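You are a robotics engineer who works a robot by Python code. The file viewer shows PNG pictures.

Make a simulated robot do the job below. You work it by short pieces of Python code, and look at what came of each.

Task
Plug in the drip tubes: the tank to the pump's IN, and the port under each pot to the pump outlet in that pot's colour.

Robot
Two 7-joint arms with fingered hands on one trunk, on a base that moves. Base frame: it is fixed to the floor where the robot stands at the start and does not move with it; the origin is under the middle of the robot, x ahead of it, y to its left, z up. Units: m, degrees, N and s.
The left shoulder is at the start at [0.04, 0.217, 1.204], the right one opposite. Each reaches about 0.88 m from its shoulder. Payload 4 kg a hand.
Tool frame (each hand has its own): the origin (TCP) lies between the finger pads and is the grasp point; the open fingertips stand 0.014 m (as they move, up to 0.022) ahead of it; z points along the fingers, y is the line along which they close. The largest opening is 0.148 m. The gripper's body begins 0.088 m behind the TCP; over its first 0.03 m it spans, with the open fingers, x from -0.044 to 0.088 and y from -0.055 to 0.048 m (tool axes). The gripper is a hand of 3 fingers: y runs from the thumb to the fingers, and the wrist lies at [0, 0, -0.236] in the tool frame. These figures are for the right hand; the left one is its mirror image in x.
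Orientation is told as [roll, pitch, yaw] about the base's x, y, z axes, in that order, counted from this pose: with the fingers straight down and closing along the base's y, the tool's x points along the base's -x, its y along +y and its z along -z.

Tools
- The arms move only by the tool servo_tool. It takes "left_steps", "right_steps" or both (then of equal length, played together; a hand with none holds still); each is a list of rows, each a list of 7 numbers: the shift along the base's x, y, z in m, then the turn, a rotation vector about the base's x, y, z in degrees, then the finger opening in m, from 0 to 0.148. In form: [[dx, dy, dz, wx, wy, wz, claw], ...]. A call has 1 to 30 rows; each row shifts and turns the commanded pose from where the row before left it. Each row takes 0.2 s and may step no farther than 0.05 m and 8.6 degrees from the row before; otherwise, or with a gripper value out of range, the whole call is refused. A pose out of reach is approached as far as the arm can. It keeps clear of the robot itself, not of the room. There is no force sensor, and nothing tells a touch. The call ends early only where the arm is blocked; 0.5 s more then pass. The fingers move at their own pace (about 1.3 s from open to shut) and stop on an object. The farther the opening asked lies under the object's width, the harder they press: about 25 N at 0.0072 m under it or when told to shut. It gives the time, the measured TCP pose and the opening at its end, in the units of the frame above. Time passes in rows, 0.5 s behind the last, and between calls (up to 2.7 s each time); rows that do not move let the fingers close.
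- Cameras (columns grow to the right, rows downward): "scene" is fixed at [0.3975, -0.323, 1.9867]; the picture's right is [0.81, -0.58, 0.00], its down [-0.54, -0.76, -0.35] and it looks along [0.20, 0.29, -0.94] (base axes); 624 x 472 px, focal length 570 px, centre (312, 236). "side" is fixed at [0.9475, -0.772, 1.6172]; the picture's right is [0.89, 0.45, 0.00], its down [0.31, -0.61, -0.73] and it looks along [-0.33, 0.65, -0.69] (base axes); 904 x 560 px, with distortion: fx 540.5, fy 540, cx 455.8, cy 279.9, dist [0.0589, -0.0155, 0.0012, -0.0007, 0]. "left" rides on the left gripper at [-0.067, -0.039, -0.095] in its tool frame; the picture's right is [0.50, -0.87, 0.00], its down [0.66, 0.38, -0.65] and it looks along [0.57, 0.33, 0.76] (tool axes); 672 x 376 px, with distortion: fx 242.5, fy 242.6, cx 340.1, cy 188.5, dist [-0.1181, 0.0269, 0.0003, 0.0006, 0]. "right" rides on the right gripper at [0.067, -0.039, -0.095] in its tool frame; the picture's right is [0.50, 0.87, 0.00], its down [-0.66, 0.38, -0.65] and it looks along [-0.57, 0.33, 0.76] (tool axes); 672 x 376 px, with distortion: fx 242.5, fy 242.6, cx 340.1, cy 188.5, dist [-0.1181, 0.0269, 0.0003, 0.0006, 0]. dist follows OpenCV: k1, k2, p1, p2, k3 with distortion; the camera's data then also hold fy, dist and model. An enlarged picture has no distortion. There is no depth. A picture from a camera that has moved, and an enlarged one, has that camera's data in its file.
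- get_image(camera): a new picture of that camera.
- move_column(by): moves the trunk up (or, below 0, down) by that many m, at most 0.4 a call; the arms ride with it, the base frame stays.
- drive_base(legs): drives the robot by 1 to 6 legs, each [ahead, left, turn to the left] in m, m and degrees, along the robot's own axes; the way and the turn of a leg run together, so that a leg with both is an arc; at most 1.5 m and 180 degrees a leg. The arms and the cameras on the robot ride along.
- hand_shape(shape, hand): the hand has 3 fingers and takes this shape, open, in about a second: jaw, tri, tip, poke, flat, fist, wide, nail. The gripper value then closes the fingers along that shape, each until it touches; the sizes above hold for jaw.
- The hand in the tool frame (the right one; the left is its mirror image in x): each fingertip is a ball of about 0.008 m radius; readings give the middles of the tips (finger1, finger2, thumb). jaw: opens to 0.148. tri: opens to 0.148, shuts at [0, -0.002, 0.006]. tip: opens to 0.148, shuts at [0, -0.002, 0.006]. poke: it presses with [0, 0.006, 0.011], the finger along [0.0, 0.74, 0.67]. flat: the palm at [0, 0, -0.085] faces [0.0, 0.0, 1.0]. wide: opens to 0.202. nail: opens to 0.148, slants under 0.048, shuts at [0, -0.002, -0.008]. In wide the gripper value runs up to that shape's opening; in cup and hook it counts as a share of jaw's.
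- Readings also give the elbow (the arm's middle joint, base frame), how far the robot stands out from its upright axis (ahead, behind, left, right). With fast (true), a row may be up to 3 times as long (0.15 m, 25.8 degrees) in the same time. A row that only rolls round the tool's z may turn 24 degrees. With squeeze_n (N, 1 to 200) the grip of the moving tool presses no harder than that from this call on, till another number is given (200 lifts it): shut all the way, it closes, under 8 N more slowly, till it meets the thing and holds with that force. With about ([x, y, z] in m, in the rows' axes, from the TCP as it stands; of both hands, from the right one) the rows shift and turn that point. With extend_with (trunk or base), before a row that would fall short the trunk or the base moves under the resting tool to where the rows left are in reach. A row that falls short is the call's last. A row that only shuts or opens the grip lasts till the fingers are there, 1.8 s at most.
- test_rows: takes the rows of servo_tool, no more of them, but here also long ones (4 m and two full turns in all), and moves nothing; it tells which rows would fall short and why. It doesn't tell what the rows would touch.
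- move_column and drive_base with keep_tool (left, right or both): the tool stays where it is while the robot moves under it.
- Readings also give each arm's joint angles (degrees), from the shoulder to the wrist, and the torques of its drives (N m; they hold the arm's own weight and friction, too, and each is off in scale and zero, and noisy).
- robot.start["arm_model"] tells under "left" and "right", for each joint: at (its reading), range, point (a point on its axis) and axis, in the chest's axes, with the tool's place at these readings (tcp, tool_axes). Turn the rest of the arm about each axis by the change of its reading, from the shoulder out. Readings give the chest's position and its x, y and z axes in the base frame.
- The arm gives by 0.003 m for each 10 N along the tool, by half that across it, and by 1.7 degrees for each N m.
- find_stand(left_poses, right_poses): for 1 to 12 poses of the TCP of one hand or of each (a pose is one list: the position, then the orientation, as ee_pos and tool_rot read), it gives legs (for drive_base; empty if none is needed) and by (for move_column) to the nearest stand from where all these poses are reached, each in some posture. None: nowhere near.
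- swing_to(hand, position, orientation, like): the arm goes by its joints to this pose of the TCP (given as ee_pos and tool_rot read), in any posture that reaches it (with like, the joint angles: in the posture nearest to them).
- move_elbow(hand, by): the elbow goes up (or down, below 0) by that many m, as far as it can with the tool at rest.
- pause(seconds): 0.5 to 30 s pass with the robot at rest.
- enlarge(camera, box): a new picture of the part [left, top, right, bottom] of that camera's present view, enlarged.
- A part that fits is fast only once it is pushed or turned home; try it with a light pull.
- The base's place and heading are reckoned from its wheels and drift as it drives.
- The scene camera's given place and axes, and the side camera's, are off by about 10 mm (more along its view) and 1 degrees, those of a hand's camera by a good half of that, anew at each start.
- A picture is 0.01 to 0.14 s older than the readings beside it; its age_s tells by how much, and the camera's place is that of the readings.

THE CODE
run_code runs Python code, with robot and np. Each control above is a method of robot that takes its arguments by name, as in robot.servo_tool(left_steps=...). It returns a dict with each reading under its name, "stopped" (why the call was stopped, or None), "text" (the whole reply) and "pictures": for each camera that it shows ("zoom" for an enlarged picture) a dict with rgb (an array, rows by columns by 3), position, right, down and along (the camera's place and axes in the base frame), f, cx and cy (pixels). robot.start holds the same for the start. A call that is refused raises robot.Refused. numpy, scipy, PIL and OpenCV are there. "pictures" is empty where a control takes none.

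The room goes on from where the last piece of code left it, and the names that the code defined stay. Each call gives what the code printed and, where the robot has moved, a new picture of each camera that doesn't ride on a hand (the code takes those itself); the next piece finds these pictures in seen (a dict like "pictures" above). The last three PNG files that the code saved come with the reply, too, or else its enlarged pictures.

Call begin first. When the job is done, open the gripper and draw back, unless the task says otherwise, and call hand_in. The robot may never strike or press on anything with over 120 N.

Request:
begin()

```text
The code runs in /workdir/runs/start0.
t: 0.0
left_ee_pos: [0.4293, 0.143, 1.1852]
left_tool_rot: [0.0, 0.2, 0.0]
left_finger_gap: 0.1476
left_shape: jaw
left_fingertips: [[-0.0707, 0.0408, 0.0061], [0.0707, 0.0407, 0.0056], [-0.0007, -0.0817, 0.0059]]
left_joint angles: [117.0, 33.8, -85.8, 104.1, -109.1, 128.2, -61.7]
left_joint torques: [10.25, -1.55, 8.55, -1.6, -0.08, 0.03, -0.06]
left_elbow: [0.3226, 0.3947, 1.3505]
right_ee_pos: [0.3444, -0.1698, 1.1389]
right_tool_rot: [0.1, 0.1, -0.1]
right_finger_gap: 0.1478
right_shape: jaw
right_fingertips: [[0.0716, 0.0405, 0.0066], [-0.071, 0.0403, 0.0057], [0.0, -0.0815, 0.0065]]
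right_joint angles: [103.4, 40.5, -68.4, 127.4, -113.6, 135.9, 132.1]
right_joint torques: [12.18, -0.11, 3.37, -2.13, 0.19, 0.05, 0.09]
right_elbow: [0.3259, -0.434, 1.286]
trunk travel left (down, up): [-0.375, 0.131]
robot x, y, heading: [0.0021, -0.0001, -0.2]
stands out: [0.524, 0.276, 0.458, 0.506]
chest position: [0.0056, 0.0001, 1.2026]
chest axes: [[1.0, 0.0, -0.0043], [0.0, 1.0, 0.0002], [0.0043, -0.0002, 1.0]]
at 0 s; pictures: scene, side
```

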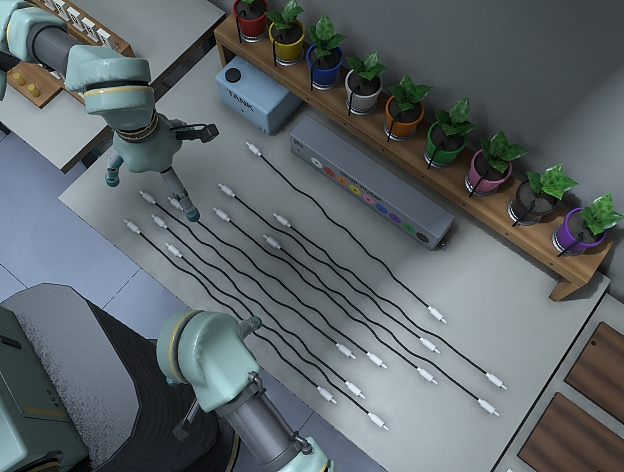

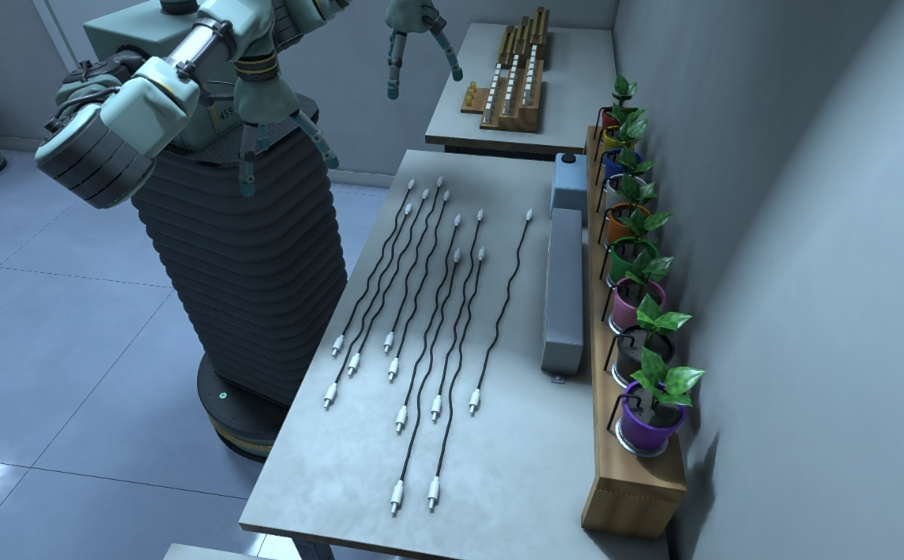

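```python
import numpy as np, cv2, json, time
from PIL import Image
print(robot.start.keys())
print(robot.start['text'])
print(json.dumps(robot.start['arm_model'], default=lambda o: np.array(o).tolist()))
for k,v in robot.start['pictures'].items():
    print(k, {a:(b if a!='rgb' else b.shape) for a,b in v.items()})
r=robot.enlarge(camera='scene', box=[200,0,460,260])
Image.fromarray(r['pictures']['zoom']['rgb']).save('a.png')
print({a:(b if a!='rgb' else b.shape) for a,b in r['pictures']['zoom'].items()})
r=robot.enlarge(camera='scene', box=[380,90,624,320])
Image.fromarray(r['pictures']['zoom']['rgb']).save('b.png')
r=robot.enlarge(camera='scene', box=[290,280,530,450])
Image.fromarray(r['pictures']['zoom']['rgb']).save('c.png')
```

```text
dict_keys(['stopped', 'text', 't', 'left_ee_pos', 'left_tool_rot', 'left_finger_gap', 'left_shape', 'left_fingertips', 'left_joint angles', 'left_joint torques', 'left_elbow', 'right_ee_pos', 'right_tool_rot', 'right_finger_gap', 'right_shape', 'right_fingertips', 'right_joint angles', 'right_joint torques', 'right_elbow', 'trunk travel left (down, up)', 'robot x, y, heading', 'stands out', 'chest position', 'chest axes', 'pictures', 'arm_model'])
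t: 0.0
left_ee_pos: [0.4293, 0.143, 1.1852]
left_tool_rot: [0.0, 0.2, 0.0]
left_finger_gap: 0.1476
left_shape: jaw
left_fingertips: [[-0.0707, 0.0408, 0.0061], [0.0707, 0.0407, 0.0056], [-0.0007, -0.0817, 0.0059]]
left_joint angles: [117.0, 33.8, -85.8, 104.1, -109.1, 128.2, -61.7]
left_joint torques: [10.25, -1.55, 8.55, -1.6, -0.08, 0.03, -0.06]
left_elbow: [0.3226, 0.3947, 1.3505]
right_ee_pos: [0.3444, -0.1698, 1.1389]
right_tool_rot: [0.1, 0.1, -0.1]
right_finger_gap: 0.1478
right_shape: jaw
right_fingertips: [[0.0716, 0.0405, 0.0066], [-0.071, 0.0403, 0.0057], [0.0, -0.0815, 0.0065]]
right_joint angles: [103.4, 40.5, -68.4, 127.4, -113.6, 135.9, 132.1]
right_joint torques: [12.18, -0.11, 3.37, -2.13, 0.19, 0.05, 0.09]
right_elbow: [0.3259, -0.434, 1.286]
trunk travel left (down, up): [-0.375, 0.131]
robot x, y, heading: [0.0021, -0.0001, -0.2]
stands out: [0.524, 0.276, 0.458, 0.506]
chest position: [0.0056, 0.0001, 1.2026]
chest axes: [[1.0, 0.0, -0.0043], [0.0, 1.0, 0.0002], [0.0043, -0.0002, 1.0]]
{"left": {"at": [116.96, 33.76, -85.85, 104.14, -109.08, 128.19, -61.7], "range": [[-66.0, 170.0], [-23.0, 147.0], [-147.0, 147.0], [2.0, 144.0], [-164.0, 164.0], [-164.0, 164.0], [-172.0, 172.0]], "point": [[0.0349, 0.1466, 0.0009], [0.0349, 0.2168, 0.0009], [0.1159, 0.2777, 0.0426], [0.3187, 0.3949, 0.1493], [0.3673, 0.3214, 0.1818], [0.4174, 0.1439, 0.2225], [0.4178, 0.1439, 0.1675]], "axis": [[0.0, -1.0, 0.0002], [-0.4572, 0.0002, 0.8894], [-0.7394, -0.5558, -0.38], [0.4918, -0.0604, -0.8686], [-0.2654, 0.9398, -0.2155], [0.4067, 0.7625, 0.5032], [-0.0076, 0.0001, 1.0]], "slides": [false, false, false, false, false, false, false], "tcp": [0.4192, 0.1439, -0.0131], "tool_axes": [[-1.0, -0.0001, -0.0076], [-0.0001, 1.0, -0.0001], [0.0076, -0.0001, -1.0]]}, "right": {"at":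 [103.36, 40.48, -68.35, 127.38, -113.62, 135.87, 132.13], "range": [[-66.0, 170.0], [-23.0, 147.0], [-147.0, 147.0], [2.0, 144.0], [-164.0, 164.0], [-164.0, 164.0], [-172.0, 172.0]], "point": [[0.0349, -0.1462, 0.001], [0.0349, -0.2163, 0.001], [0.1159, -0.2875, 0.0206], [0.3199, -0.4322, 0.0814], [0.3421, -0.3498, 0.1205], [0.3323, -0.1692, 0.1751], [0.3327, -0.1692, 0.1201]], "axis": [[0.0, -1.0, 0.0002], [0.2352, -0.0002, -0.972], [0.7393, -0.6491, 0.179], [-0.4513, -0.2804, 0.8471], [-0.0517, 0.956, 0.2889], [-0.5761, 0.6441, -0.5032], [0.0067, 0.0013, -1.0]], "slides": [false, false, false, false, false, false, false], "tcp": [0.3339, -0.1689, -0.0606], "tool_axes": [[-1.0, 0.0022, -0.0067], [0.0022, 1.0, 0.0013], [0.0067, 0.0013, -1.0]]}}
scene {'position': array([ 0.3975, -0.323 ,  1.9867]), 'right': array([ 0.8143, -0.5804,  0.    ]), 'down': array([-0.5432, -0.762 , -0.3526]), 'along': array([ 0.2047,  0.2871, -0.9358]), 'f': 570.0, 'cx': 312.0, 'cy': 236.0, 'age_s': 0.139, 'rgb': (472, 624, 3)}
right {'position': array([ 0.2759, -0.208 ,  1.2348]), 'right': array([-0.4989,  0.8666,  0.0043]), 'down': array([0.6572, 0.375 , 0.6539]), 'along': array([ 0.5651,  0.329 , -0.7566]), 'f': 242.5, 'cx': 340.1, 'cy': 188.5, 'fy': 242.6, 'dist': array([-0.1181,  0.0269,  0.0003,  0.0006,  0.    ]), 'model': 'radial', 'age_s': 0.137, 'rgb': (376, 672, 3)}
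left {'position': array([0.4976, 0.1043, 1.2809]), 'right': array([-4.997e-01, -8.663e-01,  1.000e-04]), 'down': array([-0.655 ,  0.3779,  0.6543]), 'along': array([-0.5669,  0.3269, -0.7562]), 'f': 242.5, 'cx': 340.1, 'cy': 188.5, 'fy': 242.6, 'dist': array([-0.1181,  0.0269,  0.0003,  0.0006,  0.    ]), 'model': 'radial', 'age_s': 0.12, 'rgb': (376, 672, 3)}
side {'position': array([ 0.9475, -0.772 ,  1.6172]), 'right': array([0.8919, 0.4522, 0.    ]), 'down': array([ 0.3114, -0.6142, -0.7251]), 'along': array([-0.3279,  0.6467, -0.6887]), 'f': 540.5, 'cx': 455.8, 'cy': 279.9, 'fy': 540.0, 'dist': array([ 0.0589, -0.0155,  0.0012, -0.0007,  0.    ]), 'model': 'radial', 'age_s': 0.121, 'rgb': (560, 904, 3)}
{'position': array([ 0.3975, -0.323 ,  1.9867]), 'right': array([ 0.8143, -0.5804,  0.    ]), 'down': array([-0.5432, -0.762 , -0.3526]), 'along': array([ 0.2047,  0.2871, -0.9358]), 'f': 1034.8, 'cx': 279.3, 'cy': 428.4, 'age_s': 0.139, 'rgb': (472, 624, 3)}
at 0 s; pictures: a.png, b.png, c.png
```

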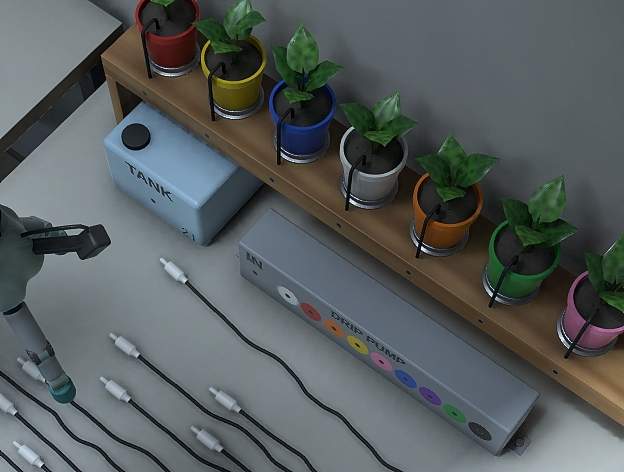

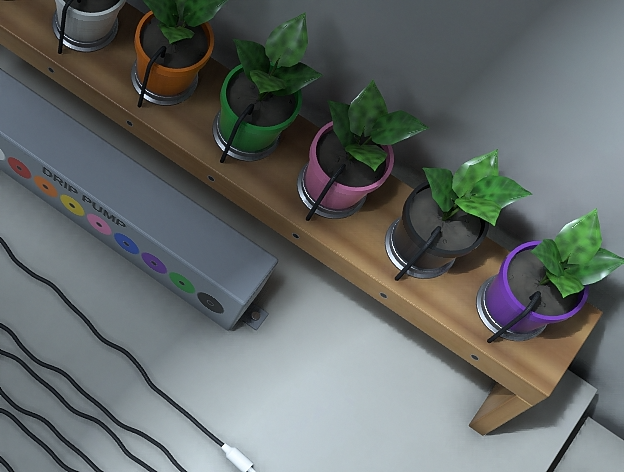

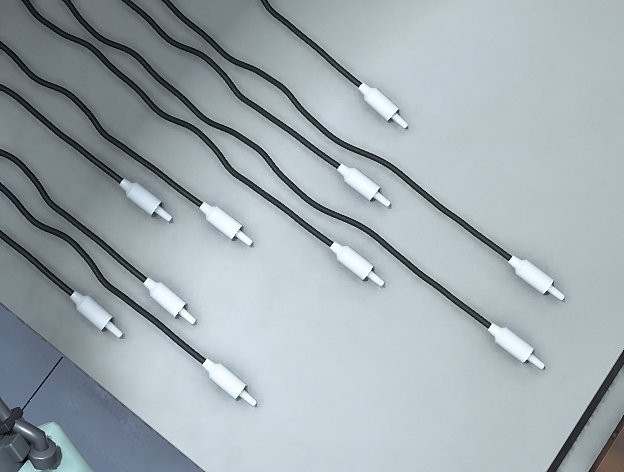

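```python
def save(rgb,name,scale=1):
    im=Image.fromarray(rgb)
    if scale!=1: im=im.resize((int(im.width*scale),int(im.height*scale)),Image.LANCZOS)
    im.save(name)
l=robot.get_image(camera='left')['pictures']['left']; r=robot.get_image(camera='right')['pictures']['right']
save(np.vstack([l['rgb'],r['rgb']]),'a.png',1.5)
z=robot.enlarge(camera='scene', box=[280,130,384,210])['pictures']['zoom']; z2=robot.enlarge(camera='scene', box=[360,180,464,260])['pictures']['zoom']
save(np.hstack([z['rgb'],z2['rgb']]),'b.png')
z=robot.enlarge(camera='side', box=[360,420,510,520])['pictures']['zoom']
save(z['rgb'],'c.png')
```

```text
at 0 s; pictures: a.png, b.png, c.png
```

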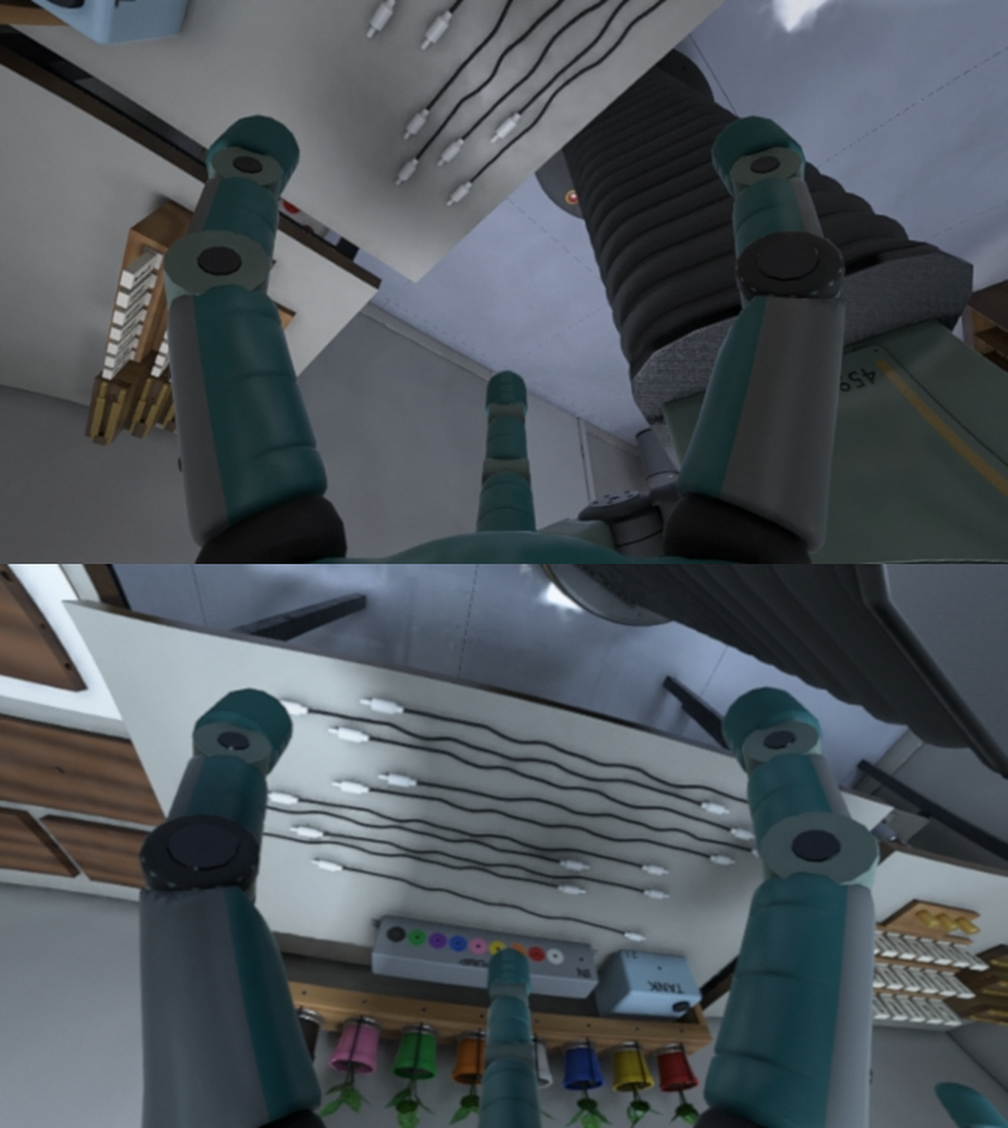

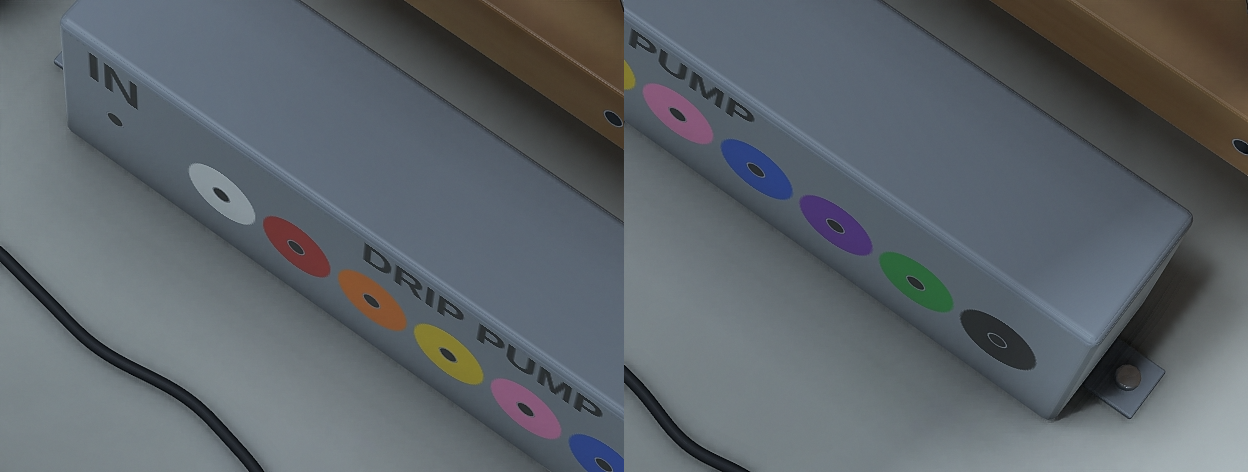

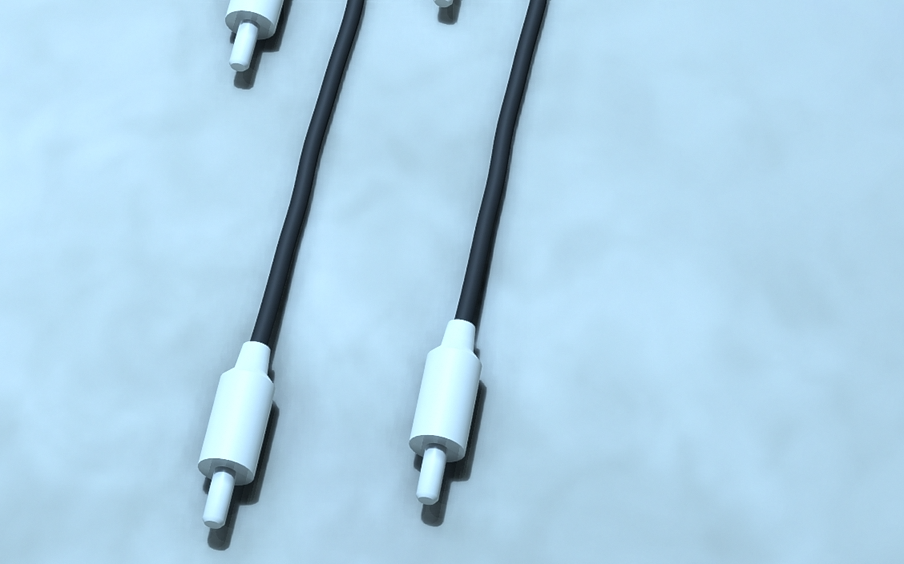

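```python
from scipy.spatial.transform import Rotation as Rot
np.set_printoptions(precision=4, suppress=True, linewidth=160)
def camR(p): return np.array([p['right'],p['down'],p['along']]).T
def ray(p,uv):
    K=np.array([[p['f'],0,p['cx']],[0,p.get('fy',p['f']),p['cy']],[0,0,1.]])
    d=p.get('dist',np.zeros(5))
    x=cv2.undistortPointsIter(np.array(uv,float).reshape(-1,1,2),K,np.array(d,float),None,None,(3,50,1e-9)).reshape(2)
    v=camR(p)@np.array([x[0],x[1],1.]); return np.array(p['position'],float),v/np.linalg.norm(v)
def proj(p,X):
    X=np.atleast_2d(X).astype(float)
    c=(X-np.array(p['position']))@camR(p)
    x=c[:,0]/c[:,2]; y=c[:,1]/c[:,2]
    k1,k2,p1,p2,k3=p.get('dist',np.zeros(5)); r2=x*x+y*y; s=1+k1*r2+k2*r2*r2+k3*r2**3
    xd=x*s+2*p1*x*y+p2*(r2+2*x*x); yd=y*s+p1*(r2+2*y*y)+2*p2*x*y
    return np.c_[p['f']*xd+p['cx'],p.get('fy',p['f'])*yd+p['cy']]
def tri(rays):
    A=np.zeros((3,3));b=np.zeros(3)
    for o,v in rays:
        M=np.eye(3)-np.outer(v,v);A+=M;b+=M@o
    X=np.linalg.solve(A,b)
    return X,[np.linalg.norm(np.cross(X-o,v)) for o,v in rays]
def onplane(p,uv,ax,val):
    o,v=ray(p,uv); return o+v*(val-o[ax])/v[ax]
S=robot.start['pictures']['scene']; D=robot.start['pictures']['side']
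for a,b in [((496,380),(434,490)),((487,406),(397,493)),((435,313),(475,401)),((326,394),(338,345)),((376,419),(330,394)),((254,149),(529,214)),((133,228),(411,184)),((58,197),(407,150)),((233,75),(568,158)),((437,250),(541,370))]:
    print(a,tri([ray(S,a),ray(D,b)]))
```

```text
(496, 380) (array([ 0.7593, -0.4398,  0.8293]), [np.float64(0.016282870046034986), np.float64(0.016282870046035024)])
(487, 406) (array([ 0.7122, -0.4676,  0.8282]), [np.float64(0.016845064697097782), np.float64(0.016845064697097747)])
(435, 313) (array([ 0.747 , -0.2663,  0.8236]), [np.float64(0.018189686865441656), np.float64(0.01818968686544173)])
(326, 394) (array([ 0.4671, -0.2708,  0.828 ]), [np.float64(0.021556434306679945), np.float64(0.02155643430668007)])
(376, 419) (array([ 0.5189, -0.3653,  0.826 ]), [np.float64(0.021700744510179282), np.float64(0.021700744510179292)])
(254, 149) (array([0.6444, 0.2563, 0.8481]), [np.float64(0.022005041708821373), np.float64(0.022005041708821366)])
(133, 228) (array([0.3279, 0.245 , 0.845 ]), [np.float64(0.02494464872937765), np.float64(0.024944648729377683)])
(58, 197) (array([0.2265, 0.404 , 0.8375]), [np.float64(0.029959995309677696), np.float64(0.029959995309678)])
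(233, 75) (array([0.6844, 0.3842, 0.944 ]), [np.float64(0.02249109740176265), np.float64(0.022491097401762663)])
(437, 250) (array([ 0.8295, -0.1653,  0.8428]), [np.float64(0.019348588353663126), np.float64(0.019348588353663126)])
at 0 s; pictures: none, as the robot has not moved
```

```python
for sh in ['jaw','tri','tip','nail']:
    r=robot.hand_shape(shape=sh,hand='right')
    print(sh, r['right_finger_gap'], r['right_fingertips'])
    for g in [0.06,0.04,0.03,0.02,0.01,0.0]:
        r=robot.servo_tool(right_steps=[[0,0,0,0,0,0,g]]*2)
        print('  ',g, r['right_finger_gap'], np.array(r['right_fingertips']).round(4).tolist(), r['t'])
        if g==0.02:
            globals()['im_'+sh]=robot.get_image(camera='right')['pictures']['right']['rgb']
print(r['text'])
save(np.vstack([np.hstack([im_jaw,im_tri]),np.hstack([im_tip,im_nail])]),'a.png')
```

```text
jaw 0.1478 [[0.0716, 0.0405, 0.0066], [-0.071, 0.0403, 0.0057], [0.0, -0.0815, 0.0065]]
   0.06 0.06 [[0.0323, 0.0191, 0.0061], [-0.0324, 0.0187, 0.0062], [-0.0007, -0.0374, 0.0046]] 4.0
   0.04 0.0406 [[0.0231, 0.0136, 0.0047], [-0.0234, 0.0139, 0.0055], [-0.0002, -0.0268, 0.005]] 5.5
   0.03 0.0295 [[0.0188, 0.0117, 0.0063], [-0.0187, 0.0106, 0.0056], [0.0004, -0.0231, 0.0058]] 6.7
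   0.02 0.02 [[0.0105, 0.0055, 0.0021], [-0.0101, 0.0063, 0.0035], [-0.0001, -0.014, 0.0047]] 7.7
   0.01 0.0102 [[0.0085, 0.005, 0.0046], [-0.0092, 0.0049, 0.0042], [-0.0005, -0.0119, 0.0053]] 8.7
   0.0 0.0 [[0.0046, 0.003, 0.0072], [-0.0046, 0.0024, 0.0055], [-0.0006, -0.0057, 0.0052]] 9.9
tri 0.1402 [[0.0651, 0.0375, 0.0081], [-0.0647, 0.0386, 0.0083], [-0.0002, -0.0767, 0.0082]]
   0.06 0.0599 [[0.0322, 0.0188, 0.006], [-0.0322, 0.019, 0.0058], [-0.0001, -0.0392, 0.0061]] 13.1
   0.04 0.0391 [[0.0233, 0.0144, 0.0044], [-0.0229, 0.0139, 0.0047], [-0.0002, -0.0272, 0.0053]] 14.4
   0.03 0.0304 [[0.0191, 0.0112, 0.0054], [-0.0189, 0.0114, 0.0058], [-0.0001, -0.0226, 0.0059]] 15.5
   0.02 0.019 [[0.0076, 0.0046, 0.0025], [-0.0078, 0.0041, 0.0015], [0.0, -0.0125, 0.0024]] 16.5
   0.01 0.0112 [[0.0061, 0.0033, 0.0031], [-0.0062, 0.0034, 0.0032], [0.0003, -0.0086, 0.0028]] 17.7
   0.0 0.0 [[0.0052, 0.0033, 0.0065], [-0.0051, 0.0033, 0.0056], [0.0004, -0.0057, 0.0061]] 18.8
tip 0.1355 [[0.0685, 0.0385, 0.0067], [-0.0677, 0.0393, 0.007], [-0.0004, -0.0791, 0.0073]]
   0.06 0.0611 [[0.0327, 0.0196, 0.0055], [-0.032, 0.0189, 0.0059], [-0.0001, -0.0379, 0.0051]] 22.2
   0.04 0.038 [[0.0211, 0.0122, 0.005], [-0.0209, 0.0121, 0.0047], [-0.0001, -0.0249, 0.0051]] 23.4
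   0.03 0.0271 [[0.0181, 0.0098, 0.0065], [-0.0181, 0.0097, 0.0056], [0.0005, -0.0222, 0.0053]] 24.4
   0.02 0.0206 [[0.0144, 0.0091, 0.0056], [-0.0152, 0.0098, 0.0058], [0.0007, -0.0175, 0.0063]] 25.6
   0.01 0.0099 [[0.0106, 0.0063, 0.0061], [-0.0107, 0.0056, 0.0052], [-0.001, -0.0124, 0.0061]] 26.6
   0.0 0.0002 [[0.0044, 0.0039, 0.0055], [-0.0044, 0.004, 0.0062], [0.0005, -0.0048, 0.0055]] 27.8
nail 0.1393 [[0.0668, 0.0389, 0.0084], [-0.0675, 0.0389, 0.0079], [0.0002, -0.0766, 0.0092]]
   0.06 0.0591 [[0.0314, 0.017, -0.0016], [-0.0316, 0.017, -0.0021], [0.0003, -0.0363, -0.0008]] 31.0
   0.04 0.04 [[0.0244, 0.0146, -0.0074], [-0.0246, 0.0133, -0.0089], [0.0003, -0.0283, -0.0064]] 32.6
   0.03 0.0285 [[0.0188, 0.011, -0.0092], [-0.0185, 0.0108, -0.0088], [-0.0005, -0.0213, -0.0078]] 33.8
   0.02 0.0193 [[0.0148, 0.0081, -0.0088], [-0.0135, 0.0071, -0.0083], [0.0003, -0.0182, -0.0076]] 35.0
   0.01 0.0102 [[0.0106, 0.0062, -0.0092], [-0.0106, 0.0057, -0.0088], [-0.0001, -0.0134, -0.0086]] 36.2
   0.0 0.0002 [[0.006, 0.0037, -0.0077], [-0.0046, 0.0045, -0.0087], [0.0009, -0.0059, -0.0085]] 37.5
t: 37.5
left_ee_pos: [0.4293, 0.1426, 1.185]
left_tool_rot: [0.0, 0.2, 0.0]
left_finger_gap: 0.1476
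left_shape: jaw
left_fingertips: [[-0.0707, 0.0408, 0.0061], [0.0707, 0.0407, 0.0056], [-0.0007, -0.0817, 0.0059]]
left_joint angles: [116.9, 33.7, -85.9, 104.1, -109.1, 128.2, -61.7]
left_joint torques: [10.25, -1.5, 8.86, -1.38, 0.0, -0.05, -0.03]
left_elbow: [0.326, 0.3933, 1.351]
right_ee_pos: [0.3427, -0.1699, 1.1401]
right_tool_rot: [0.1, 0.2, -0.1]
right_finger_gap: 0.0002
right_shape: nail
right_fingertips: [[0.006, 0.0037, -0.0077], [-0.0046, 0.0045, -0.0087], [0.0009, -0.0059, -0.0085]]
right_joint angles: [103.5, 40.4, -68.2, 127.4, -113.4, 136.0, 132.2]
right_joint torques: [12.18, -0.29, 3.63, -2.16, 0.2, 0.07, 0.08]
right_elbow: [0.3241, -0.4301, 1.2861]
right joints allow a turn about the tool's z of: [50.0, -310.0]
trunk travel left (down, up): [-0.375, 0.131]
robot x, y, heading: [0.0021, -0.0001, -0.2]
stands out: [0.524, 0.276, 0.458, 0.506]
chest position: [0.0056, 0.0001, 1.2026]
chest axes: [[1.0, 0.0, -0.0043], [0.0, 1.0, 0.0002], [0.0043, -0.0002, 1.0]]
at 37 s; pictures: scene, side, a.png
```

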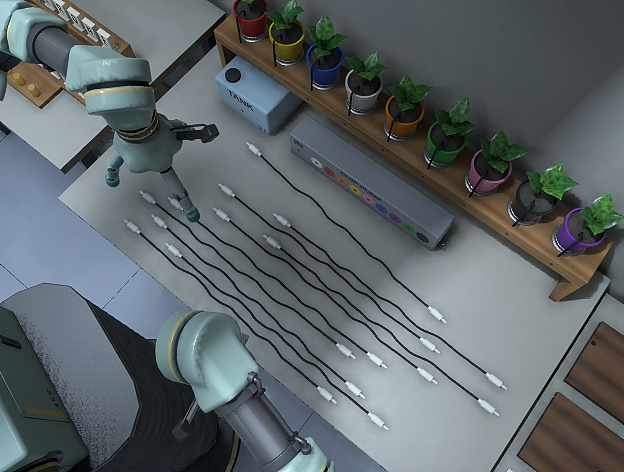

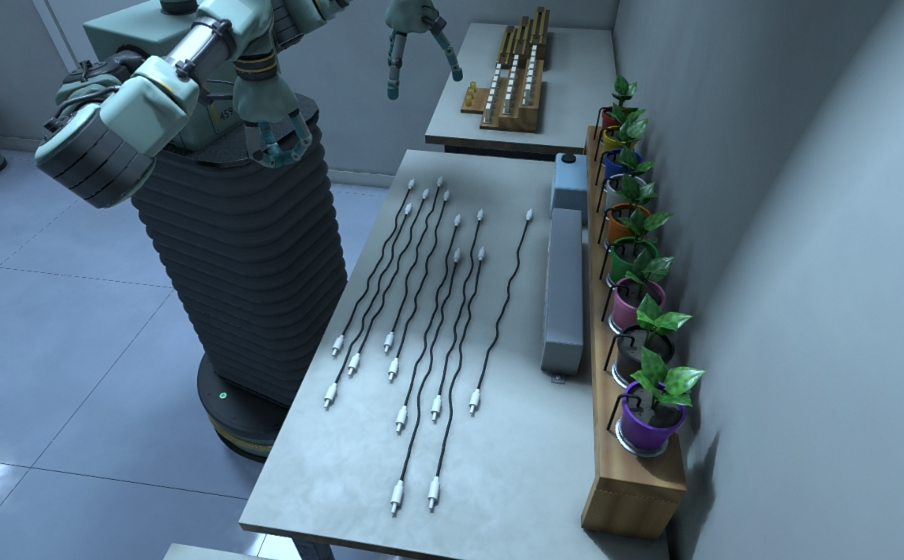

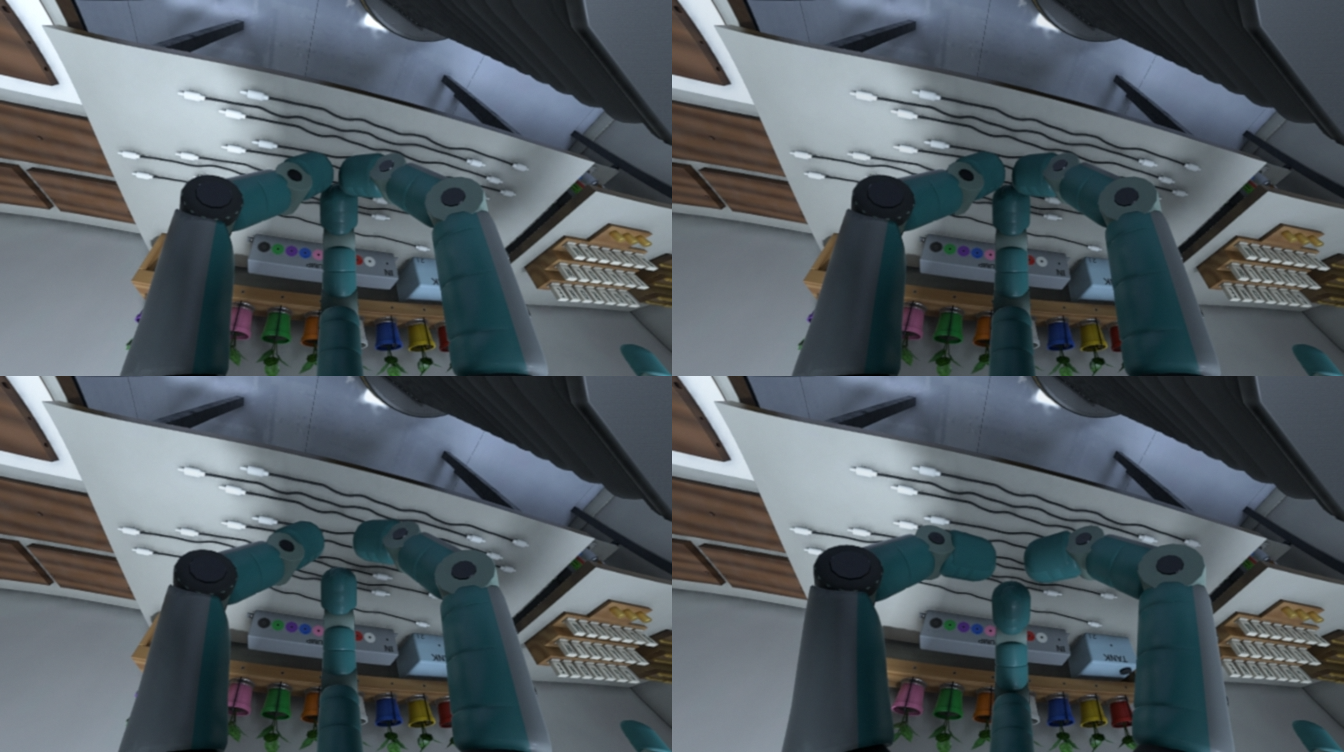

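```python
R0=np.diag([-1.,1,-1])
def rpy2R(rpy): return Rot.from_euler('xyz',rpy,degrees=True).as_matrix()@R0
def R2rpy(R): return Rot.from_matrix(R@R0.T).as_euler('xyz',degrees=True)
ST={'last':r}
GAP={'left':0.148,'right':0.0}
def upd(r):
    ST['last']=r
    if r.get('stopped'): print('STOPPED:',r['stopped'])
    return r
def pose(h,r=None):
    r=r or ST['last']; return np.array(r[h+'_ee_pos']),rpy2R(r[h+'_tool_rot'])
def rows_between(p0,R0_,p1,R1,g,step=0.04,ang=7.5):
    d=np.array(p1)-p0; w=Rot.from_matrix(R1@R0_.T).as_rotvec(degrees=True)
    n=max(1,int(np.ceil(max(np.linalg.norm(d)/step,np.linalg.norm(w)/ang))))
    return [list(map(float,np.r_[d/n,w/n,g]))]*n
def Rz(a): return Rot.from_euler('z',a,degrees=True).as_matrix()
def Ry(a): return Rot.from_euler('y',a,degrees=True).as_matrix()
def Rx(a): return Rot.from_euler('x',a,degrees=True).as_matrix()
def pencil(yaw,th,roll=0):
    # tool z along heading yaw, th below horizontal, thumb on top; roll about the horizontal heading axis
    B=np.array([[0,-1,0],[0,0,-1],[1,0,0.]]).T
    return Rz(yaw)@Rx(roll)@Ry(th)@B
print(pencil(0,0), np.linalg.det(pencil(0,0)), R2rpy(pencil(11,40)))
upd(robot.hand_shape(shape='jaw',hand='right')); GAP['right']=0.148
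p,R=pose('right')
for P,Rr in [([0.55,-0.15,1.05],pencil(11,45)),([0.62,-0.3,1.05],pencil(11,30))]:
    t=robot.test_rows(right_steps=rows_between(p,R,P,Rr,0.148)); print(t['text'])
p,R=pose('left')
for P,Rr in [([0.5,0.25,1.05],pencil(11,45))]:
    t=robot.test_rows(left_steps=rows_between(p,R,P,Rr,0.148)); print(t['text']); print(t.keys())
print(ST['last']['text'])
```

```text
[[ 0.  0.  1.]
 [-1.  0.  0.]
 [ 0. -1.  0.]] 1.0 [-50.   0. 101.]
every row is in reach
right fingertips at the last pose, as now bent (base frame): [[0.54, -0.222, 1.017], [0.514, -0.087, 1.018], [0.609, -0.138, 1.101]]
every row is in reach
right fingertips at the last pose, as now bent (base frame): [[0.619, -0.369, 1.012], [0.593, -0.234, 1.014], [0.664, -0.29, 1.116]]
every row is in reach
left fingertips at the last pose, as now bent (base frame): [[0.46, 0.317, 1.019], [0.488, 0.177, 1.019], [0.559, 0.264, 1.106]]
dict_keys(['stopped', 'text', 'every row is in reach', 'left fingertips at the last pose, as now bent (base frame)', 'pictures'])
t: 38.4
left_ee_pos: [0.4293, 0.1426, 1.185]
left_tool_rot: [0.0, 0.2, 0.0]
left_finger_gap: 0.1476
left_shape: jaw
left_fingertips: [[-0.0707, 0.0408, 0.0061], [0.0707, 0.0407, 0.0056], [-0.0007, -0.0817, 0.0059]]
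left_joint angles: [116.9, 33.7, -85.9, 104.1, -109.1, 128.2, -61.7]
left_joint torques: [11.05, -1.66, 8.56, -1.22, -0.06, 0.02, -0.03]
left_elbow: [0.326, 0.3933, 1.351]
right_ee_pos: [0.3427, -0.1699, 1.1401]
right_tool_rot: [0.1, 0.2, -0.1]
right_finger_gap: 0.1423
right_shape: jaw
right_fingertips: [[0.0684, 0.0399, 0.0077], [-0.0685, 0.0396, 0.0069], [-0.0002, -0.0798, 0.0072]]
right_joint angles: [103.5, 40.4, -68.2, 127.4, -113.4, 136.0, 132.2]
right_joint torques: [12.57, -0.22, 3.62, -2.12, 0.21, 0.1, 0.1]
right_elbow: [0.3241, -0.4301, 1.2861]
trunk travel left (down, up): [-0.375, 0.131]
robot x, y, heading: [0.0021, -0.0001, -0.2]
stands out: [0.524, 0.276, 0.458, 0.506]
chest position: [0.0056, 0.0001, 1.2026]
chest axes: [[1.0, 0.0, -0.0043], [0.0, 1.0, 0.0002], [0.0043, -0.0002, 1.0]]
at 38 s; pictures: scene, side
```

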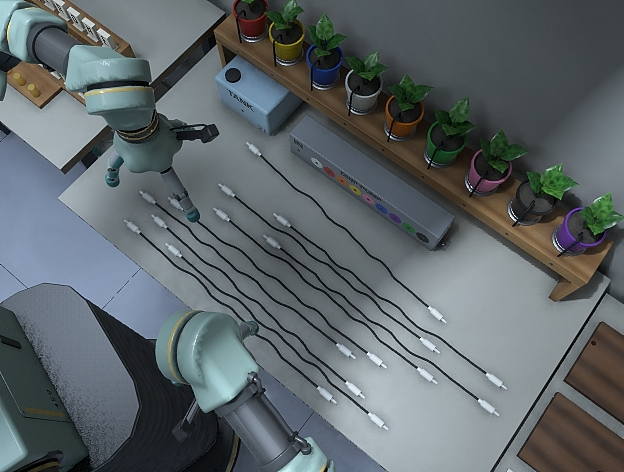

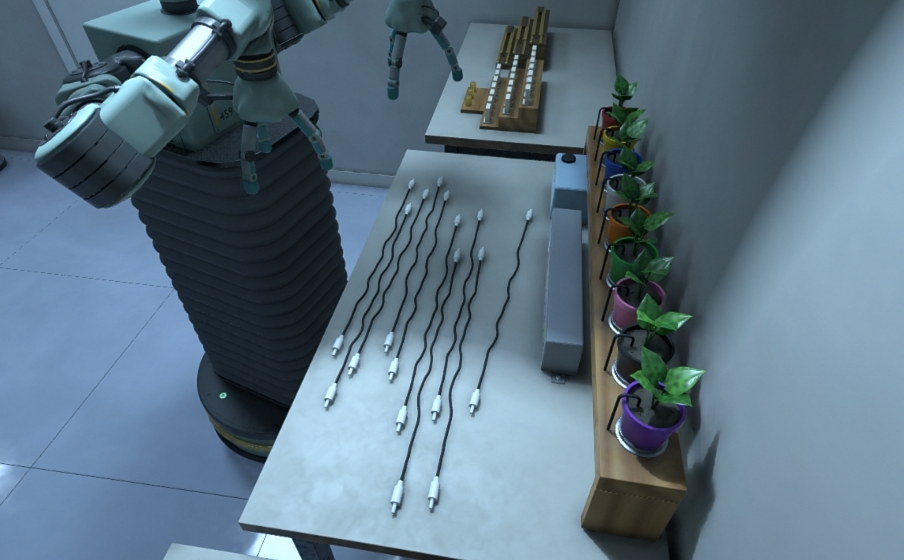

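```python
CMD={h:list(pose(h)) for h in ['left','right']}
def run_rows(h,rows,**kw):
    r=None
    for i in range(0,len(rows),30):
        ch=rows[i:i+30]
        r=upd(robot.servo_tool(**{h+'_steps':ch},**kw))
        for q in ch:
            CMD[h][0]=CMD[h][0]+np.array(q[:3]); CMD[h][1]=Rot.from_rotvec(q[3:6],degrees=True).as_matrix()@CMD[h][1]
        GAP[h]=ch[-1][6]
        if r.get('stopped'):
            CMD[h]=list(pose(h)); break
    return r
def err(h):
    p,R=pose(h); return (p-CMD[h][0])*1000, Rot.from_matrix(R@CMD[h][1].T).as_rotvec(degrees=True)
def plan(h,wps,g=None,step=0.04,ang=7.5):
    g=GAP[h] if g is None else g
    p,R=CMD[h]; rows=[]
    for P,Rr in wps:
        Rr=R if Rr is None else Rr; P=p if P is None else np.array(P,float)
        rows+=rows_between(p,R,P,Rr,g,step,ang); p,R=P,Rr
    return rows
def go(h,P=None,Rr=None,g=None,step=0.04,ang=7.5,v=True,test=True,**kw):
    return path(h,[(P,Rr)],g,step,ang,v,test,**kw)
def path(h,wps,g=None,step=0.04,ang=7.5,v=True,test=True,**kw):
    rows=plan(h,wps,g,step,ang)
    if test and len(rows)<=30:
        t=robot.test_rows(**{h+'_steps':rows})
        if 'every row is in reach' not in t['text']:
            print('TEST FAIL',t['text']); raise RuntimeError('unreachable')
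    r=run_rows(h,rows,**kw)
    if v: e=err(h); print(h,'at',pose(h)[0],'err',e[0].round(1),e[1].round(1),'q',r[h+'_joint angles'])
    return r
def img(c): return robot.get_image(camera=c)['pictures'][c]
t0=time.time()
go('right',[0.55,-0.15,1.05],pencil(11,45))
go('right',[0.60,-0.12,1.03],pencil(-10,10,-30))
print(time.time()-t0)
p=img('right'); save(p['rgb'],'a.png',1.5); print(time.time()-t0)
print(ST['last']['text'])
```

```text
right at [ 0.5486 -0.1515  1.0498] err [-1.4 -1.5 -0.2] [ 0.2  0.1 -0.2] q [101.3, 44.6, -101.2, 128.6, -155.7, 85.5, 57.9]
TEST FAIL right hand would fall short: row 2, 3, 4, 5, 6, 7 (row 2: joint 5 at its end (1 is at the shoulder); short by 0.005 m and 3.0 degrees; another posture of the arm reaches the last pose; with extend_with the robot looks for a place from which the rows are in reach)
right fingertips at the last pose, as now bent (base frame): [[0.584, -0.2, 1.03], [0.605, -0.079, 0.959], [0.626, -0.083, 1.1]]
Traceback (most recent call last):
  File "code6", line 37, in <module>
    go('right',[0.60,-0.12,1.03],pencil(-10,10,-30))
    ~~^^^^^^^^^^^^^^^^^^^^^^^^^^^^^^^^^^^^^^^^^^^^^^
  File "code6", line 24, in go
    return path(h,[(P,Rr)],g,step,ang,v,test,**kw)
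  File "code6", line 30, in path
    print('TEST FAIL',t['text']); raise RuntimeError('unreachable')
                                  ^^^^^^^^^^^^^^^^^^^^^^^^^^^^^^^^^
RuntimeError: unreachable
at 42 s; pictures: scene, side
```

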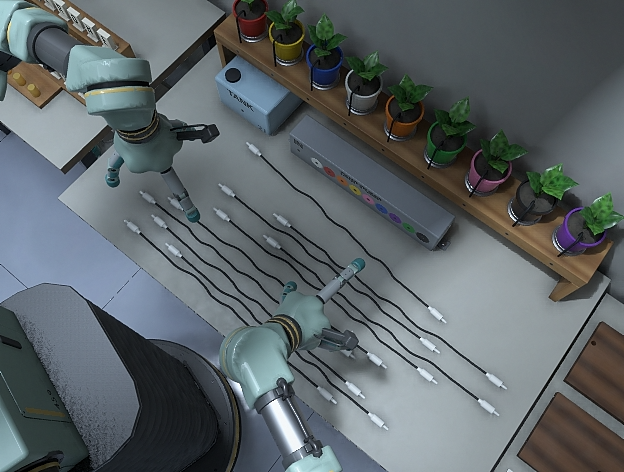

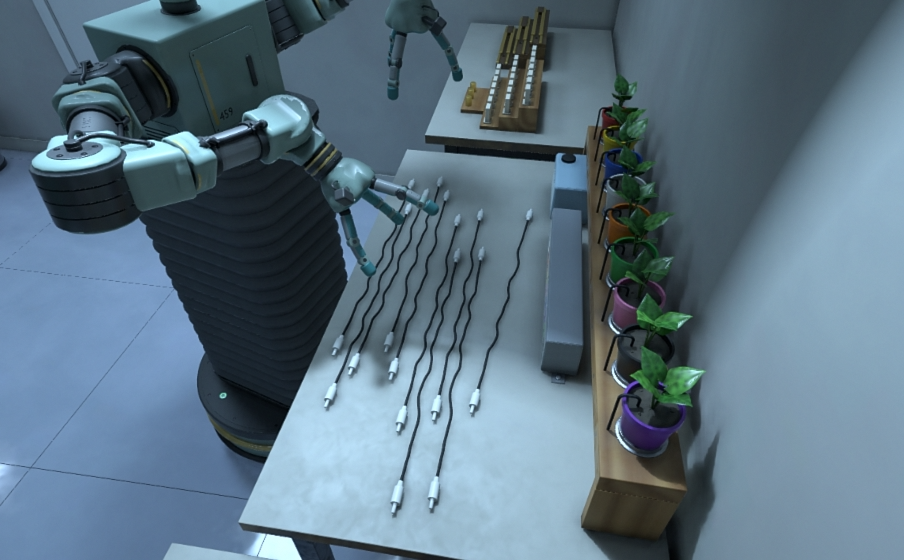

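```python
AM=robot.start['arm_model']
from scipy.optimize import least_squares
def chest(r=None):
    r=r or ST['last']; return np.array(r['chest position']),np.array(r['chest axes']).T
def fk(h,q,ch=None,full=False):
    m=AM[h]; Rm=np.eye(3); t=np.zeros(3); pts=[]; axs=[]
    for i in range(7):
        a=np.array(m['axis'][i]); a=a/np.linalg.norm(a); p=np.array(m['point'][i])
        pts.append(Rm@p+t); axs.append(Rm@a)
        th=np.radians(q[i]-m['at'][i]); K=np.array([[0,-a[2],a[1]],[a[2],0,-a[0]],[-a[1],a[0],0]])
        Ri=np.eye(3)+np.sin(th)*K+(1-np.cos(th))*K@K
        t=t+Rm@(p-Ri@p); Rm=Rm@Ri
    P=Rm@np.array(m['tcp'])+t; Rt=Rm@np.array(m['tool_axes']).T
    c,C=ch or chest()
    if full: return C@P+c,C@Rt,np.array(pts)@C.T+c,np.array(axs)@C.T
    return C@P+c,C@Rt
P,Rt=fk('right',ST['last']['right_joint angles']); print(P,R2rpy(Rt),pose('right')[0],ST['last']['right_tool_rot'])
def ik(h,P,Rr,q0,ch=None,iters=60,w_null=0.0,qn=None):
    rg=np.array(AM[h]['range']); q=np.clip(np.array(q0,float),rg[:,0],rg[:,1])
    for it in range(iters):
        p,R,pts,axs=fk(h,q,ch,True)
        e=np.r_[P-p,0.25*Rot.from_matrix(Rr@R.T).as_rotvec()]
        J=np.vstack([np.cross(axs,p-pts).T,0.25*axs.T])
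        Ji=J.T@np.linalg.inv(J@J.T+1e-5*np.eye(6))
        dq=Ji@e
        if w_null:
            mid=rg.mean(1); half=(rg[:,1]-rg[:,0])/2; x=(q-mid)/half
            dq+=(np.eye(7)-Ji@J)@(-w_null*x**5)
        s=np.abs(dq).max(); 
        if s>0.3: dq*=0.3/s
        q=np.clip(q+np.degrees(dq),rg[:,0],rg[:,1])
        if np.linalg.norm(e)<1e-4 and (not w_null or it>25): break
    return q,np.linalg.norm(e)
def iks(h,P,Rr,ch=None,n=25,seed=0):
    rs=np.random.RandomState(seed); rg=np.array(AM[h]['range']); out=[]
    for k in range(n):
        q0=rg[:,0]+(rg[:,1]-rg[:,0])*(0.15+0.7*rs.rand(7))
        q,e=ik(h,np.array(P,float),Rr,q0,ch,w_null=0.2)
        if e<2e-3:
            mg=np.minimum(q-rg[:,0],rg[:,1]-q).min()
            out.append((mg,q,fk(h,q,ch,True)[2][3]))
    out.sort(key=lambda a:-a[0]); res=[]
    for o in out:
        if all(np.abs(o[1]-b[1]).max()>35 for b in res): res.append(o)
    return res
for nm,P,Rr in [('pump',[0.74,0,0.86],pencil(11,30)),('shelf',[0.83,-0.1,0.96],pencil(11,30)),('pickL',[0.6,0.2,0.835],pencil(101,30)),('pickR',[0.6,-0.3,0.835],pencil(-79,30)),('pickR2',[0.47,-0.27,0.835],pencil(-79,30))]:
    print(nm)
    for mg,q,el in iks('right',P,Rr): print('  ',round(mg),q.round(0),el.round(2))
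p=img('right'); save(p['rgb'],'a.png',1.5)
```

```text
[ 0.545  -0.1502  1.0524] [-45.1648  -0.1183 100.8021] [ 0.5486 -0.1515  1.0498] [-44.9, -0.2, 100.8]
pump
   33 [ 66.  10. -90.  65.  23. -54. -86.] [ 0.37 -0.25  1.05]
   27 [  48.    4.  -51.   65.   14.  -56. -120.] [ 0.32 -0.22  0.97]
   8 [ 38. -11. -18.  65. 156.  53.   0.] [ 0.28 -0.14  0.94]
shelf
   38 [  78.   15.  -91.   51.   46.  -37. -115.] [ 0.39 -0.28  1.13]
   10 [  77.   15.  -88.   51. -154.   38.   44.] [ 0.39 -0.28  1.12]
   4 [ 57. -14.  16.  51. 160.  55. -34.] [ 0.35 -0.13  1.03]
pickL
pickR
   26 [  43.    3.  -36.   60.   18. -138.  -34.] [ 0.31 -0.22  0.95]
   23 [ 41.   0. -28.  60.  89. 132.  42.] [ 0.3  -0.2   0.95]
   19 [  63.   14.  -87.   60.   78. -145.    2.] [ 0.36 -0.28  1.04]
   15 [  39.   -8.  -10.   60.  -20. -118.  -57.] [ 0.29 -0.16  0.94]
   12 [  82.    7. -135.   60. -151.  113.  107.] [ 0.4  -0.24  1.13]
   7 [ 38. -16.   8.  60.  71. 104.  47.] [ 0.28 -0.12  0.95]
pickR2
   18 [  82.   13. -129.   94.  120. -141.   44.] [ 0.4  -0.28  1.13]
   14 [  18.   -9.  -17.   94.  -16. -136.  -56.] [ 0.18 -0.15  0.87]
   14 [ 18.  -9. -17.  94.  62. 136.  21.] [ 0.18 -0.15  0.87]
   8 [  88.    8. -139.   94. -151.  125.  129.] [ 0.4  -0.25  1.17]
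at 42 s; pictures: a.png
```

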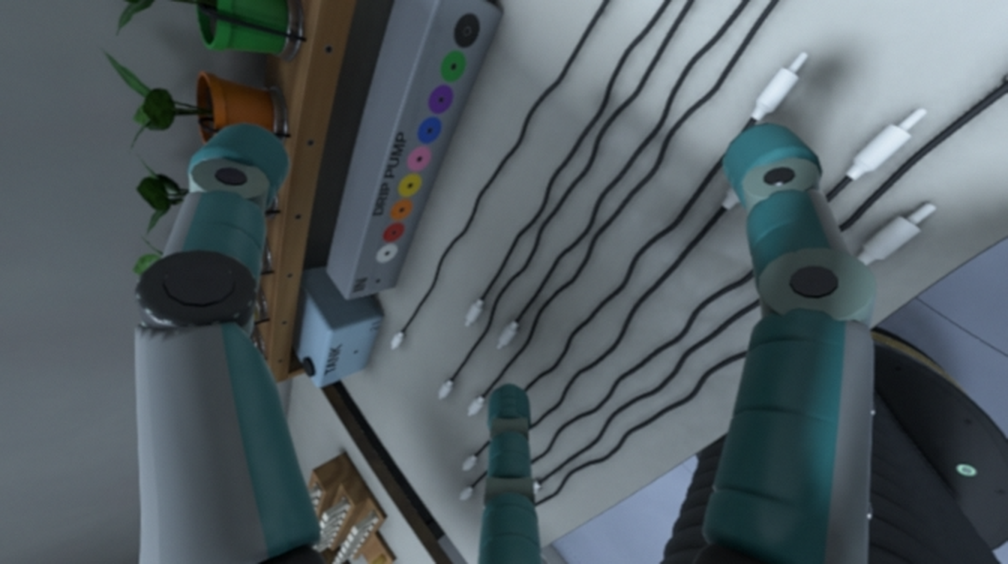

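```python
def swing(h,P,Rr,like=None):
    kw={} if like is None else {'like':[float(x) for x in like]}
    r=upd(robot.swing_to(hand=h,position=[float(x) for x in P],orientation=[float(x) for x in R2rpy(Rr)],**kw))
    CMD[h]=[np.array(P,float),Rr.copy()]
    if r.get('stopped'): CMD[h]=list(pose(h))
    e=err(h); print(h,'swung',pose(h)[0],'err',e[0].round(1),e[1].round(1),'q',r[h+'_joint angles'])
    return r
P=[0.60,-0.2,1.12]; Rr=pencil(0,20,-30)
for mg,q,el in iks('right',P,Rr): print('  ',round(mg),q.round(0),el.round(2))
for mg,q,el in iks('left',[0.6,0.25,1.12],pencil(20,20,30)): print('L  ',round(mg),q.round(0),el.round(2))
for nm,P_,R_ in [('pump',[0.72,0.1,0.86],pencil(11,30)),('shelf',[0.76,0.3,0.96],pencil(11,30)),('pickL',[0.6,0.2,0.835],pencil(101,30)),('pickL2',[0.33,0.25,0.835],pencil(101,30))]:
    print(nm)
    for mg,q,el in iks('left',P_,R_): print('  ',round(mg),q.round(0),el.round(2))
```

```text
16 [ 41.  12. -23. 128. 126. 124. -47.] [ 0.3  -0.28  0.95]
   16 [  80.   41.  -80.  128.   55. -122.  -84.] [ 0.33 -0.43  1.16]
   16 [  49.   25.  -37.  128.   42. -127. -121.] [ 0.31 -0.35  1.  ]
L   22 [ 41.   2. -19. 122. 101. 126. -52.] [0.3  0.22 0.95]
L   22 [  46.   13.  -29.  122.   26. -139. -122.] [0.32 0.28 0.97]
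L   20 [  97.   36. -102.  122.   80. -144.  -47.] [0.35 0.41 1.24]
pump
   38 [ 61.  15. -84.  74.  26. -82. -69.] [0.36 0.28 1.03]
   30 [ 44.   7. -49.  74.   7. -78. -96.] [0.31 0.24 0.95]
   25 [ 39.   2. -37.  74. 138.  75.  31.] [0.29 0.21 0.93]
shelf
   61 [ 70.  38. -79.  80.  37. -64. -90.] [0.33 0.42 1.11]
   52 [  51.   29.  -41.   80.   30.  -72. -115.] [0.31 0.38 1.02]
   16 [ 45.  -7.  20.  80. 148.  71. -29.] [0.32 0.18 0.96]
   3 [100. -20. 136.  80.  -7. -37.  73.] [0.39 0.11 1.24]
pickL
pickL2
   15 [  82.   10. -132.  105. -141.  137.  150.] [0.4  0.26 1.13]
at 42 s; pictures: none, as the robot has not moved
```

```python
t0=time.time()
go('right',[0.55,-0.2,1.15],None)
swing('right',[0.64,-0.2,1.12],pencil(5,20,-20),like=[75,30,-80,110,45,-100,-85])
print(time.time()-t0)
go('right',[0.66,-0.12,1.02],pencil(-5,10,-40))
p=img('right'); save(p['rgb'],'a.png',1.5); print(time.time()-t0)
print(ST['last']['text'])
```

```text
right at [ 0.5489 -0.2014  1.1493] err [-1.1 -1.4 -0.7] [ 0.3  0.2 -0.2] q [113.3, 52.3, -96.1, 124.6, -136.7, 84.9, 42.8]
right swung [ 0.6399 -0.2012  1.1201] err [-0.1 -1.2  0.1] [-0.1  0.2  0. ] q [79.6, 44.7, -78.1, 121.9, 46.3, -97.9, -92.6]
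6.759215831756592
right at [ 0.659  -0.1196  1.0217] err [-1.   0.4  1.7] [-0.1  0.  -0.1] q [68.6, 24.9, -90.1, 106.4, 24.1, -114.1, -89.2]
10.539202213287354
t: 50.0
left_ee_pos: [0.4295, 0.144, 1.1858]
left_tool_rot: [0.0, 0.2, 0.0]
left_finger_gap: 0.1476
left_shape: jaw
left_fingertips: [[-0.0707, 0.0408, 0.0061], [0.0707, 0.0407, 0.0056], [-0.0007, -0.0817, 0.0059]]
left_joint angles: [116.6, 33.9, -85.8, 104.7, -109.1, 127.9, -61.2]
left_joint torques: [10.59, -1.24, 8.75, -1.25, -0.03, -0.11, -0.09]
left_elbow: [0.3252, 0.395, 1.3524]
right_ee_pos: [0.659, -0.1196, 1.0217]
right_tool_rot: [-80.0, 40.1, 84.9]
right_finger_gap: 0.1471
right_shape: jaw
right_fingertips: [[0.0716, 0.0411, 0.0058], [-0.0711, 0.0416, 0.0057], [0.0, -0.0831, 0.0059]]
right_joint angles: [68.6, 24.9, -90.1, 106.4, 24.1, -114.1, -89.2]
right_joint torques: [15.5, 0.82, 4.48, 1.26, -1.01, -0.4, 0.07]
right_elbow: [0.3583, -0.3442, 1.082]
right joints allow a turn about the tool's z of: [230.0, -130.0]
trunk travel left (down, up): [-0.375, 0.131]
robot x, y, heading: [0.0021, -0.0001, -0.2]
stands out: [0.693, 0.276, 0.46, 0.4]
chest position: [0.0046, -0.0002, 1.2074]
chest axes: [[1.0, 0.0, -0.0046], [0.0, 1.0, -0.0002], [0.0046, 0.0002, 1.0]]
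at 50 s; pictures: scene, side, a.png
```

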